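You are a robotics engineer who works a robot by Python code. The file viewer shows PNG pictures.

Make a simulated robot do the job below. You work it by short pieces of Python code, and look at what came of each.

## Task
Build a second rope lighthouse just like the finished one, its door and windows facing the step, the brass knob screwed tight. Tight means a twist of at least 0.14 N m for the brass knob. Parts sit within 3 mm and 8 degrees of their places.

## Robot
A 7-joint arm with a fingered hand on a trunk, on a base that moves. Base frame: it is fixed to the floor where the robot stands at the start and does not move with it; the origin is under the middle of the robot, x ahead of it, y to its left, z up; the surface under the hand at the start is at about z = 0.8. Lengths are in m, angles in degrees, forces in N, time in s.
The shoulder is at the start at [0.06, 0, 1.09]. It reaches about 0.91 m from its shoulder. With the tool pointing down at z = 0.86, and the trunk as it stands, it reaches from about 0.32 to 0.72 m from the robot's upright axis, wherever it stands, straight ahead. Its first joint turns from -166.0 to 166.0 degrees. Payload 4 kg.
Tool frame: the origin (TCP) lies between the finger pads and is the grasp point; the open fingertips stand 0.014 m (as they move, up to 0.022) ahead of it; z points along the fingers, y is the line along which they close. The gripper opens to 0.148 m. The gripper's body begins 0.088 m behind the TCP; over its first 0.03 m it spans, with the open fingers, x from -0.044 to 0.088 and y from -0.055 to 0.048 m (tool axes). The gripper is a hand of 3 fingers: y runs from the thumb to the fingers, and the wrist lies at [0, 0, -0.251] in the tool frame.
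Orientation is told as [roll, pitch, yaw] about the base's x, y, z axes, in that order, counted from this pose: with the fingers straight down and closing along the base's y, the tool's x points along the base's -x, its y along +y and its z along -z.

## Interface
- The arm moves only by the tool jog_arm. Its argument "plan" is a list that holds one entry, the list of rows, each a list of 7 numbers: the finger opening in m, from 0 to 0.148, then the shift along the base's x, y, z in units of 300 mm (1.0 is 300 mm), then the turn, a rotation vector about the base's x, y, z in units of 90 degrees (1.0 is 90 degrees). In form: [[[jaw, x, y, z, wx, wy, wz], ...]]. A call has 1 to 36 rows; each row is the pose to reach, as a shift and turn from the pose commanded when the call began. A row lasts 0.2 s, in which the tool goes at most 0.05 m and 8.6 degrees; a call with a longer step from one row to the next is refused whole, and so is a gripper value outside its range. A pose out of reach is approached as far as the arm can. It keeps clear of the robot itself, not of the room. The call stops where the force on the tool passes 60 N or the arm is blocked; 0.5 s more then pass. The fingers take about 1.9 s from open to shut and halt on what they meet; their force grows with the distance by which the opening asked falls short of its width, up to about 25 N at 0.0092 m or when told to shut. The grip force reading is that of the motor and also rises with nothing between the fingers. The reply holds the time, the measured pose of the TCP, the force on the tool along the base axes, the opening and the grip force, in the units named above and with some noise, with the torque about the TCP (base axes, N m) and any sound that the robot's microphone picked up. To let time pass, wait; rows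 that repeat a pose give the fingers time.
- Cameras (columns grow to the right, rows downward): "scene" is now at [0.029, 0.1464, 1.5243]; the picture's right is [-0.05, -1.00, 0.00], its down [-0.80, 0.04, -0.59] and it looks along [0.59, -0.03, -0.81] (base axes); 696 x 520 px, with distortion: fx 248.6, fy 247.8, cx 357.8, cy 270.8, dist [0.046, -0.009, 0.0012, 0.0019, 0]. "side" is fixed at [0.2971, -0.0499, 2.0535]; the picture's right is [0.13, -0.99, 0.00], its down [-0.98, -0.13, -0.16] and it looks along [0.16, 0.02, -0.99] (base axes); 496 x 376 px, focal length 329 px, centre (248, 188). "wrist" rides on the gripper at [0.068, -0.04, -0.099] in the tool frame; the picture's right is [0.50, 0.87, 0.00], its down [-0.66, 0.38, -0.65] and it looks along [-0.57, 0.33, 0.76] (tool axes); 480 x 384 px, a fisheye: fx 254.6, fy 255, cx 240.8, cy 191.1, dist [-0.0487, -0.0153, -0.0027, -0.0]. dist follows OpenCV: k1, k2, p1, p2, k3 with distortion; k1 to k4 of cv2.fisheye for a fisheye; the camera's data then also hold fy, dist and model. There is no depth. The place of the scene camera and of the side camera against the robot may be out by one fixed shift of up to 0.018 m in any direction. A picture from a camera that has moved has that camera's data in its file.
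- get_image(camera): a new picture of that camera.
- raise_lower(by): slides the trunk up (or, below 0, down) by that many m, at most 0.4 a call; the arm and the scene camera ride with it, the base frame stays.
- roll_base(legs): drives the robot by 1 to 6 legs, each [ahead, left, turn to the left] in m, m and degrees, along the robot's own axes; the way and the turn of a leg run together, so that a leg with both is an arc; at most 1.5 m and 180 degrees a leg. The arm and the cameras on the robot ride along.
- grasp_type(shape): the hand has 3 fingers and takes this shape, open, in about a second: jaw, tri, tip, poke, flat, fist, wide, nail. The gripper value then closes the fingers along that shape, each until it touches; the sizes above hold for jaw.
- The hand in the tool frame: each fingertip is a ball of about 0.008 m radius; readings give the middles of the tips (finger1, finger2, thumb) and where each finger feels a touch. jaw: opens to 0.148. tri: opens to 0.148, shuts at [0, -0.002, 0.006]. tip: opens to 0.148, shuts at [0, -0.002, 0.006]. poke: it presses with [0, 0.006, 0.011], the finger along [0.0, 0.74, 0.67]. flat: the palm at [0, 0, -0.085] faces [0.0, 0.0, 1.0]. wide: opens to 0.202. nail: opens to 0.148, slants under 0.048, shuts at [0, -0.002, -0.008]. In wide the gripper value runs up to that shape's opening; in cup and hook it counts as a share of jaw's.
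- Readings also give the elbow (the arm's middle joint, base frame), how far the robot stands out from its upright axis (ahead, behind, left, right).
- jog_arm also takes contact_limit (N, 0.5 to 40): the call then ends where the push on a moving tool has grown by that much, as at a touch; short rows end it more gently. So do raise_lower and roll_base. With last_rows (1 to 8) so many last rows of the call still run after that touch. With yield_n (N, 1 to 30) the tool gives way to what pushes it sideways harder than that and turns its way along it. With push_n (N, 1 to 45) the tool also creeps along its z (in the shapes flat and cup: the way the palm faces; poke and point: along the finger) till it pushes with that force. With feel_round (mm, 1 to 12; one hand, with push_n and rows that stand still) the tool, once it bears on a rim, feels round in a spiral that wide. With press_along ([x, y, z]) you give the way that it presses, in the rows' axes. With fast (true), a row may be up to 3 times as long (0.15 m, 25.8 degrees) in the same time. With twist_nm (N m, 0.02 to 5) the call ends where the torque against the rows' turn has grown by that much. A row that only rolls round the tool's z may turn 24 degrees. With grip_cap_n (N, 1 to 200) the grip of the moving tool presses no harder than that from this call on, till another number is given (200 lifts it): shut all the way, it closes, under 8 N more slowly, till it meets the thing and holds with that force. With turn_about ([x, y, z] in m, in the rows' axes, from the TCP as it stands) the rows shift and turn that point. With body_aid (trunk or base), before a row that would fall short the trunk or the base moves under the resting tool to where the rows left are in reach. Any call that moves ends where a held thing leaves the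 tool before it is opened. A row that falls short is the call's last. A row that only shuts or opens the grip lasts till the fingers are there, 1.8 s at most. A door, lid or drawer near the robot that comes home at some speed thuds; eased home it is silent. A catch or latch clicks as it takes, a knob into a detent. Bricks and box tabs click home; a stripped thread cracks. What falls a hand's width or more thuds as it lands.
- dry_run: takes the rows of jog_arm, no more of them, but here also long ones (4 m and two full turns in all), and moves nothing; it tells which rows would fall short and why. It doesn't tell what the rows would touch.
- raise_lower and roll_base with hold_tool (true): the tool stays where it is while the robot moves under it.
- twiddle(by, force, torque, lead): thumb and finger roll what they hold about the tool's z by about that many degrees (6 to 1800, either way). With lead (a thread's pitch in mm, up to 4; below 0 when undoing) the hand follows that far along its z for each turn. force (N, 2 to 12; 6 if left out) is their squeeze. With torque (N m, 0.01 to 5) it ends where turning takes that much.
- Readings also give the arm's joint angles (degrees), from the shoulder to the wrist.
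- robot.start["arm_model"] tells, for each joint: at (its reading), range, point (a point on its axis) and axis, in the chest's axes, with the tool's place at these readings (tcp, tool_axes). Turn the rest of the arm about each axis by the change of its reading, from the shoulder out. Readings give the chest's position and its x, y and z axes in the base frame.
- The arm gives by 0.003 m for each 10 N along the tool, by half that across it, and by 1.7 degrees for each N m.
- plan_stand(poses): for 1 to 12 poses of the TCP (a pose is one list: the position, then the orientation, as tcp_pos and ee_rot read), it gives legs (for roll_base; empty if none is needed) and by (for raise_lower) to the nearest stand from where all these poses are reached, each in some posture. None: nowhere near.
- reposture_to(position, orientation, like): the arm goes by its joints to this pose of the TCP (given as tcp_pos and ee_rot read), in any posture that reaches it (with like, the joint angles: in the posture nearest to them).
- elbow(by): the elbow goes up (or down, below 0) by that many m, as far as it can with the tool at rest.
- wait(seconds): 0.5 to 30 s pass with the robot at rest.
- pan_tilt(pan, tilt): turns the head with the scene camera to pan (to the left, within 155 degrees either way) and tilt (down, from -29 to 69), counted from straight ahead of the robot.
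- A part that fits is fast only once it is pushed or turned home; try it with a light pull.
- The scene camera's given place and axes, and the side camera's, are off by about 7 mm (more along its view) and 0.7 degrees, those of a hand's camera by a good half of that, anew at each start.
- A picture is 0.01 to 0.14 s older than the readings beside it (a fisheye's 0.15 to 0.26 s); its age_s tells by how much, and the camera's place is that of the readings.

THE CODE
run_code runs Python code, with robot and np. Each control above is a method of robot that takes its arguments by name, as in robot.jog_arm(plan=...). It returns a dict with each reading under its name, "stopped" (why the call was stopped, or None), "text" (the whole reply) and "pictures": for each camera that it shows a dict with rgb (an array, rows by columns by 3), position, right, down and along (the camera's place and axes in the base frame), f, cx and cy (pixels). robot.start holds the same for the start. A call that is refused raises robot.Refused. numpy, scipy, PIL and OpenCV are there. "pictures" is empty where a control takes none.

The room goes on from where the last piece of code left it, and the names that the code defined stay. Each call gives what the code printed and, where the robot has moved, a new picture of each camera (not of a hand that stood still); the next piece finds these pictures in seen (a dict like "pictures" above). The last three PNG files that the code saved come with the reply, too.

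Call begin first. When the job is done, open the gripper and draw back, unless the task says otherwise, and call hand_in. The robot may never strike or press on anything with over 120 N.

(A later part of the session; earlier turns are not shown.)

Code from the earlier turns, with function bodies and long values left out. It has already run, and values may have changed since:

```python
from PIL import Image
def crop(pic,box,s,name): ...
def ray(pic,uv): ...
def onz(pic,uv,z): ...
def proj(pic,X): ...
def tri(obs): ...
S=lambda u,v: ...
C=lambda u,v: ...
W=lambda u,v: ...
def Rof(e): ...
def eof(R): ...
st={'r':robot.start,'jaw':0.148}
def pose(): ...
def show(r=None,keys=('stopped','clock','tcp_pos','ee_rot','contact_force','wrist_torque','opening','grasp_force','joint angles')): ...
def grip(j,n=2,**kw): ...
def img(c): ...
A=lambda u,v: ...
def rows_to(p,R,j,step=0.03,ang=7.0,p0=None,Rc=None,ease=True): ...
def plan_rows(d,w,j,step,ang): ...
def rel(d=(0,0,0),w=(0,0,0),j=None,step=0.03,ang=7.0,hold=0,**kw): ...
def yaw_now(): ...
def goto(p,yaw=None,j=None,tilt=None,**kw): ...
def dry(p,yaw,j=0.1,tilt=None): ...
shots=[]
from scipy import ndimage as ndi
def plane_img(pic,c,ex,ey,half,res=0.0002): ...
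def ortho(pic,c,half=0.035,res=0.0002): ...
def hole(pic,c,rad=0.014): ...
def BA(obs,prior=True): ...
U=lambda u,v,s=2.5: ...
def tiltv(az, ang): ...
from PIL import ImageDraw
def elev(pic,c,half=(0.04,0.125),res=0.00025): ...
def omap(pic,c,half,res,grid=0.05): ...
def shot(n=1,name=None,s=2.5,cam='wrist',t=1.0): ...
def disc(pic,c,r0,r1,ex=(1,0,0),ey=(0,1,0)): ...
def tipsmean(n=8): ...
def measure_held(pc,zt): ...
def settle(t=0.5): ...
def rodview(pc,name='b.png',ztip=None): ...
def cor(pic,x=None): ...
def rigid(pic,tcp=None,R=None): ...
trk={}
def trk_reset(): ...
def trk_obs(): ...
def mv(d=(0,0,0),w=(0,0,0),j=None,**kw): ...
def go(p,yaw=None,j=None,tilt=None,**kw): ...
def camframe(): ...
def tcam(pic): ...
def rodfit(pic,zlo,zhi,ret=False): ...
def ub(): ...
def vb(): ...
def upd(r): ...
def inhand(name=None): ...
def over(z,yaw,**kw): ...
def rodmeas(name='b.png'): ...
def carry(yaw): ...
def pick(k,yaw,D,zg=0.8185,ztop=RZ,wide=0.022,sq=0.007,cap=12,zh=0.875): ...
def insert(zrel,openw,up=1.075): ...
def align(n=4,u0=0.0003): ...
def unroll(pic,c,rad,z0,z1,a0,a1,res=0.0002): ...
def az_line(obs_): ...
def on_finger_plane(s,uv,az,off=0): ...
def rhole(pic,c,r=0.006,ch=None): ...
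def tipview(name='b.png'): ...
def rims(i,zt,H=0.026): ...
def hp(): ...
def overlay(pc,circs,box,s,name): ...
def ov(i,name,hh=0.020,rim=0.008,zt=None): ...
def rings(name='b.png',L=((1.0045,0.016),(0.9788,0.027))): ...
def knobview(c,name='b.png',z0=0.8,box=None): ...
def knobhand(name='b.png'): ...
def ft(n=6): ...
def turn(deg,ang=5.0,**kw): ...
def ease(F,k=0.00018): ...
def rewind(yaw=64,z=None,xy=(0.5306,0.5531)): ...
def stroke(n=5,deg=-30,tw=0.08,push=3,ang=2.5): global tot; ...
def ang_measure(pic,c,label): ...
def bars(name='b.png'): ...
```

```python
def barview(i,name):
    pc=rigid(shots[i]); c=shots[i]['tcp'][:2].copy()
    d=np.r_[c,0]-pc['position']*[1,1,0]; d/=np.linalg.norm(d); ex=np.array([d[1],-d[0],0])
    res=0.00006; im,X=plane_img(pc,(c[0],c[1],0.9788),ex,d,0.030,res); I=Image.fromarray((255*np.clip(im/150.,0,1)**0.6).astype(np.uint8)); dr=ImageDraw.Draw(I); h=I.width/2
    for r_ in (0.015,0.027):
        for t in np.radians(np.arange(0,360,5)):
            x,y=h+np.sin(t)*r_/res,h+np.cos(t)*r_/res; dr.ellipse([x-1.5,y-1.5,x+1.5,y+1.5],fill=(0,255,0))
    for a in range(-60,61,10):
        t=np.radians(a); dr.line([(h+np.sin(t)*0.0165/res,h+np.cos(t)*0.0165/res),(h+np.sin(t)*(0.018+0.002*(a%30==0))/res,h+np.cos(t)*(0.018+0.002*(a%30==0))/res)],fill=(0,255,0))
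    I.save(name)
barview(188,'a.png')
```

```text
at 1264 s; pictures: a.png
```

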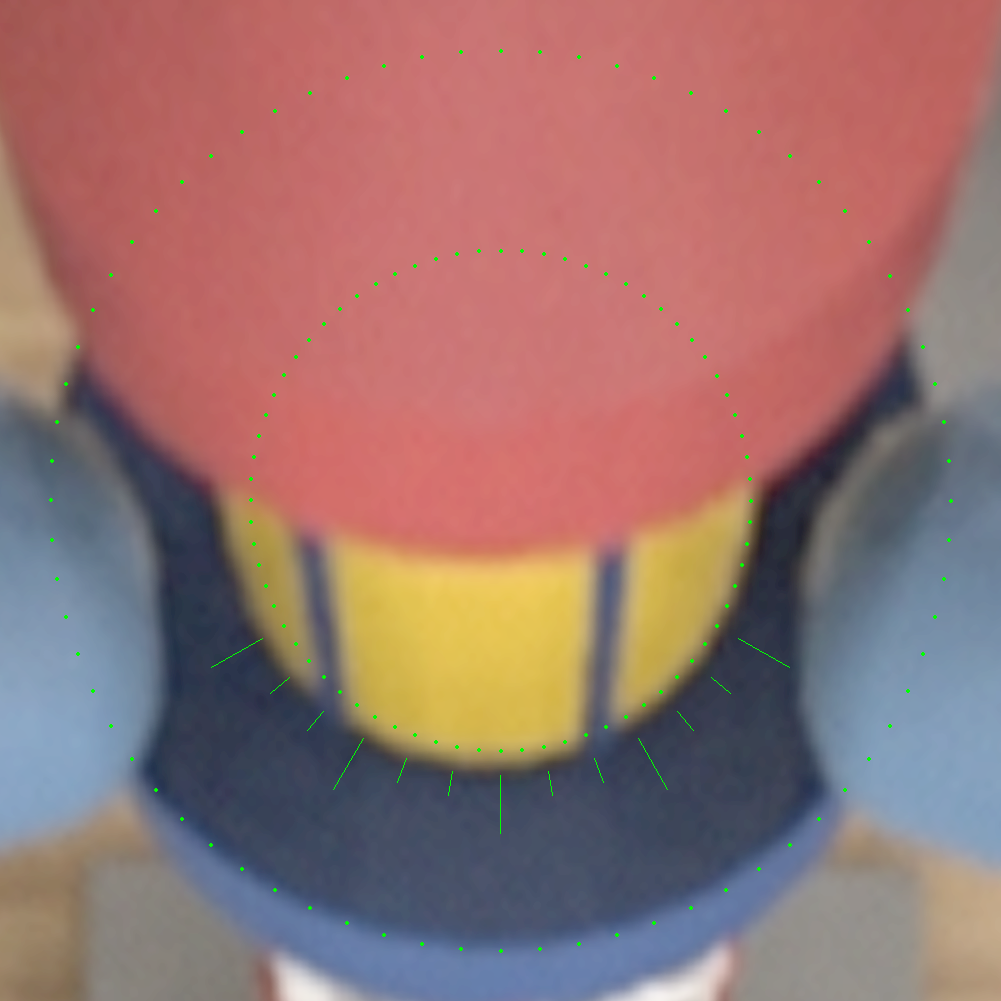

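```python
from scipy.optimize import least_squares
from scipy.signal import find_peaks
def fitbars(i):
    pc=rigid(shots[i]); c0=shots[i]['tcp'][:2].copy(); cam=pc['position']
    def samp(P):
        q=proj(pc,P); return np.stack([ndi.map_coordinates(pc['rgb'][...,k].astype(float),[q[:,1],q[:,0]],order=3) for k in range(3)],1)
    d=np.r_[c0,0]-cam*[1,1,0]; d/=np.linalg.norm(d); ex=np.array([d[1],-d[0],0])
    # silhouette edges (tangent lines from the camera), in the plane through the axis
    res={}
    E=[]
    for z in (0.9835,0.9845,0.9855):
        xs=np.arange(-0.019,0.019,0.00002); v=samp(np.r_[c0,z]-0.003*d+xs[:,None]*ex)[:,0]
        L=xs<-0.0125; R=xs>0.0115
        thL=(v[(xs>-0.0145)&(xs<-0.0135)].mean()+v[xs<-0.018].mean())/2; thR=(v[(xs>0.0125)&(xs<0.0135)].mean()+v[(xs>0.0165)&(xs<0.0172)].mean())/2
        E.append((xs[L][np.argmax(v[L]>thL)],xs[R][np.argmax(v[R]<thR)]))
    E=np.mean(E,0); D=np.linalg.norm(c0-cam[:2])-0.003; aL,aR=np.arctan(E/D); am=(aL+aR)/2; ah=(aR-aL)/2
    rad=(D+0.003)*np.sin(ah); c=cam[:2]+(D+0.003)*(d*np.cos(am)+ex*np.sin(am))[:2]
    az0=np.degrees(np.arctan2(-d[1],-d[0]))%360; A=np.arange(az0-55,az0+55,0.1); cs=np.c_[np.cos(np.radians(A)),np.sin(np.radians(A))]
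    v=np.mean([samp(np.c_[c+(rad+0.0002)*cs,np.full(len(A),z)]) for z in np.arange(0.982,0.989,0.001)],0); m=ndi.gaussian_filter1d(v[:,0],6); m=ndi.gaussian_filter1d(m,75)-m
    pk,_=find_peaks(m,height=m.max()*0.4,distance=250)
    # slab side edges
    az=[]
    for sgn in (1,-1):
        pts=[]
        for t in np.arange(-0.055,-0.005,0.005):
            ss=np.arange(0.052,0.072,0.0001); vv=samp(np.r_[c,0.822]+t*d+sgn*ss[:,None]*ex); mm=(vv[:,0]-vv[:,2])/vv.sum(1); th=(mm[:20].mean()+mm[-20:].mean())/2
            pts.append((t,sgn*ss[np.argmax(mm>th)]))
        pts=np.array(pts); az.append(az0-np.degrees(np.arctan(np.polyfit(pts[:,0],pts[:,1],1)[0])))
    print(i,'radius',round(rad*1000,2),'bars',A[pk].round(1),'mean',A[pk].mean().round(1),'slab',np.round(az,1))
for i in (184,188): fitbars(i)
ims=[np.array(Image.fromarray(shots[i]['rgb']).crop((200,215,290,320)).resize((630,735),Image.BICUBIC)) for i in (184,188)]
Image.fromarray(np.clip(np.hstack(ims)*1.5,0,255).astype(np.uint8)).save('a.png')
```

```text
184 radius 15.98 bars [129.5 187. ] mean 158.3 slab [163.6 164.1]
188 radius 16.19 bars [130.9 187. ] mean 158.9 slab [163.8 164.2]
at 1264 s; pictures: a.png
```

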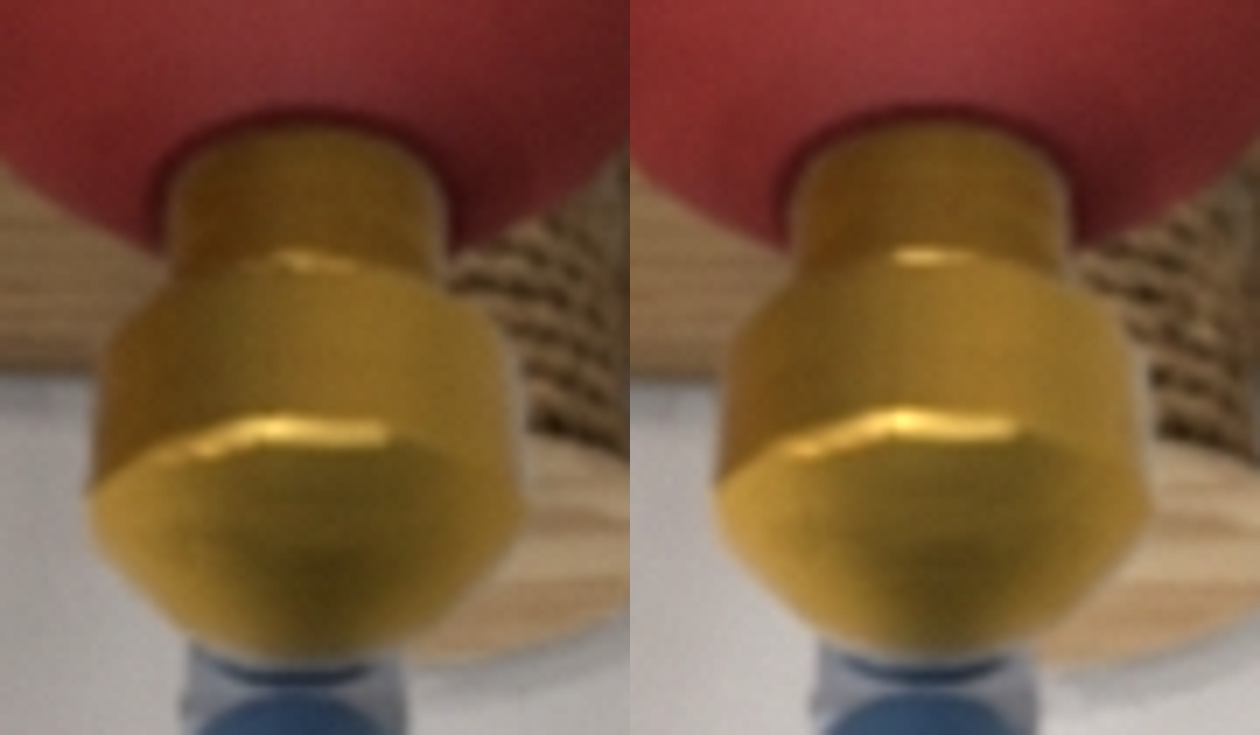

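```python
grip(0.062,4); settle(); trk_reset()
r=mv((0,0,1.075-trk['p'][2]),step=0.004,contact_limit=2.5); show()
if not r['stopped']:
    go((trk['p'][0],trk['p'][1],1.12),-46,step=0.015)
    go((0.44,0.44,1.13),-46)
    go((0.45,0.22,1.12),-46,j=0.14)
    settle(3.0); show(); pic=shot(name='a.png')
    crop(img('side'),(50,60,250,230),5,'b.png'); crop(img('scene'),(295,185,465,335),6,'c.png')
```

```text
stopped=None; clock=1271.8; tcp_pos=[0.5309, 0.5529, 1.0767]; ee_rot=[0.1, 0.1, -45.9]; contact_force=[-0.5, 0.2, 1.1]; wrist_torque=[-0.01, 0.02, 0.01]; opening=0.0619; grasp_force=0.0; joint angles=[-36.6, 36.2, 13.8, 64.0, -8.1, 80.7, 4.8]
stopped=None; clock=1280.1; tcp_pos=[0.4501, 0.2219, 1.1203]; ee_rot=[-0.2, -0.2, -46.1]; contact_force=[0.6, -0.1, -0.5]; wrist_torque=[0.02, 0.01, 0.0]; opening=0.1394; grasp_force=0.0; joint angles=[-11.9, -6.2, -2.1, 113.3, -0.5, 72.9, -34.3]
shot 189 [0.4501 0.2219 1.1203] [ -0.2  -0.2 -46.1]
at 1281 s; pictures: scene, wrist, side, a.png, b.png, c.png
```

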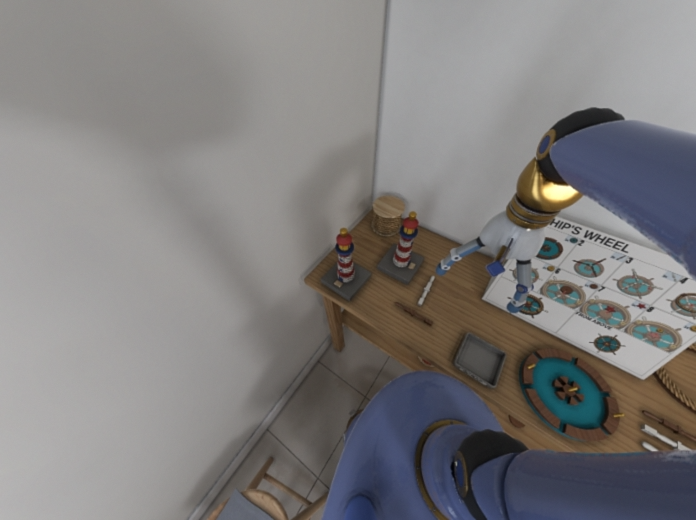

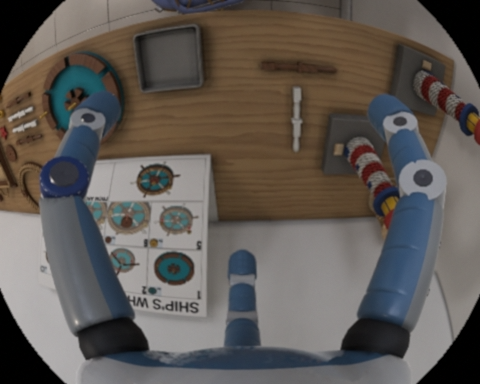

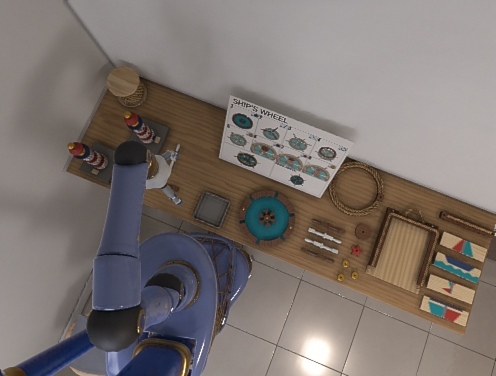

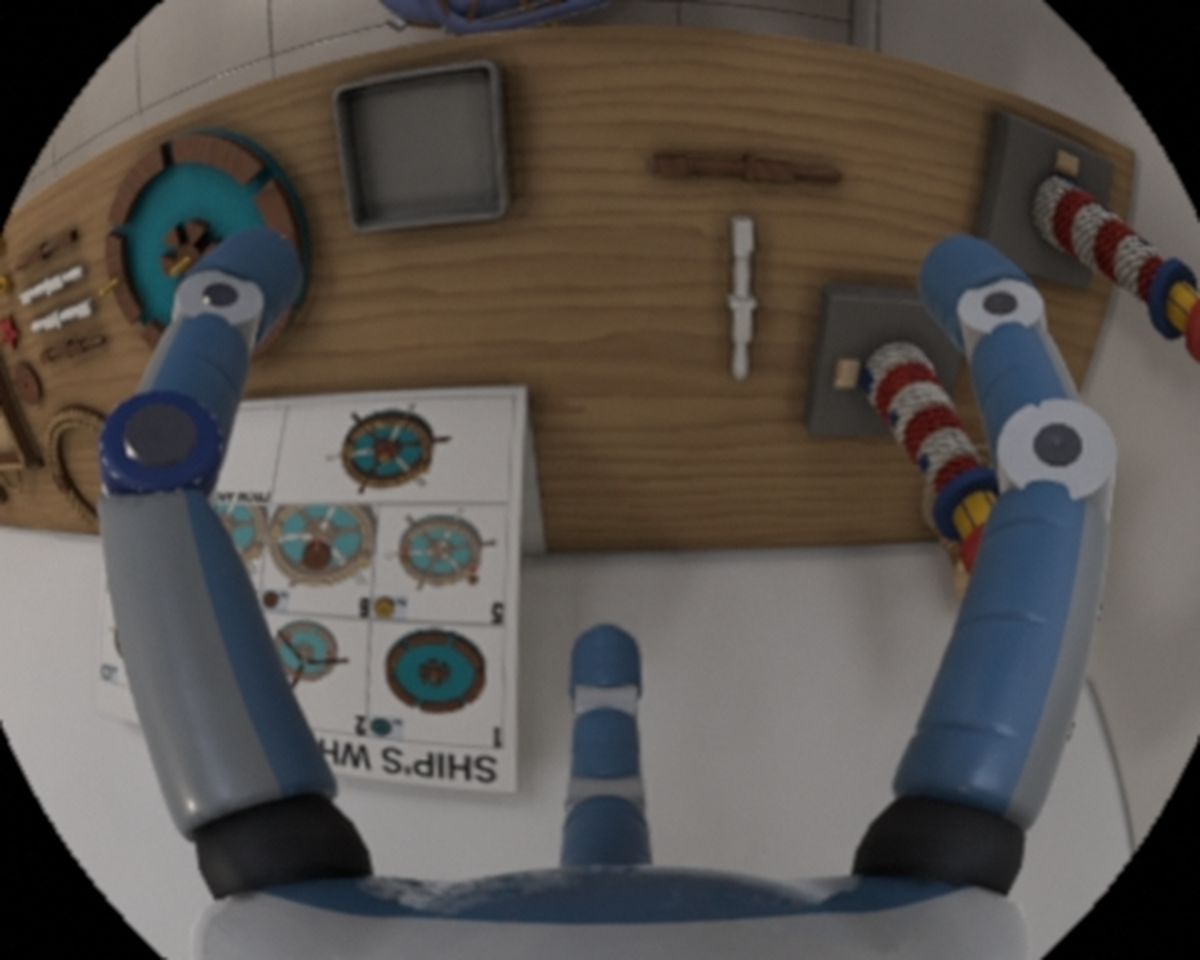

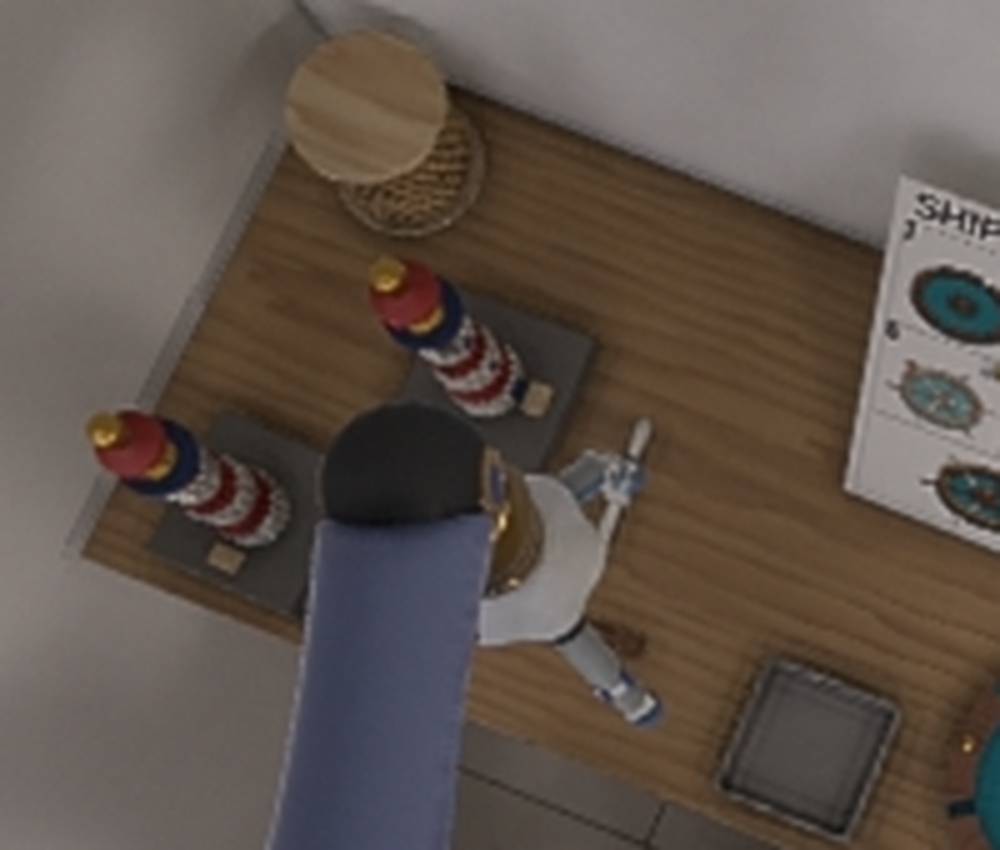

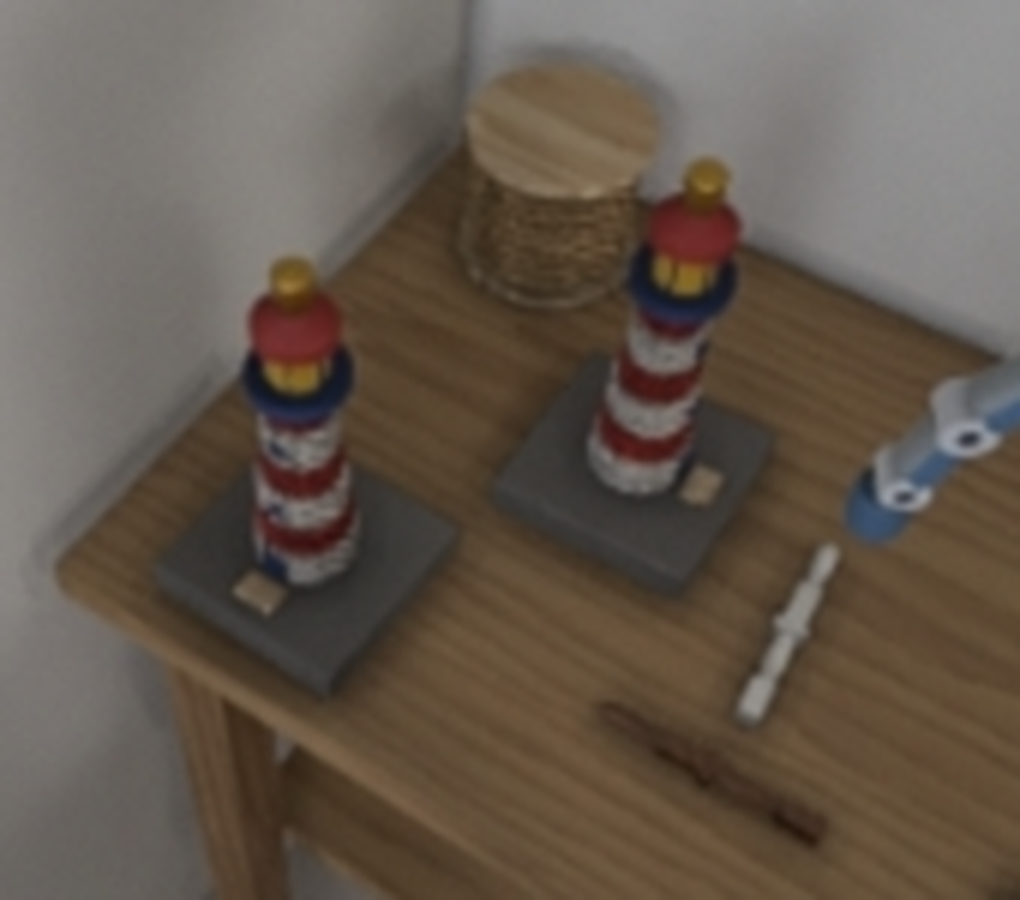

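Request:
hand_in()

```text
Handed in.
```

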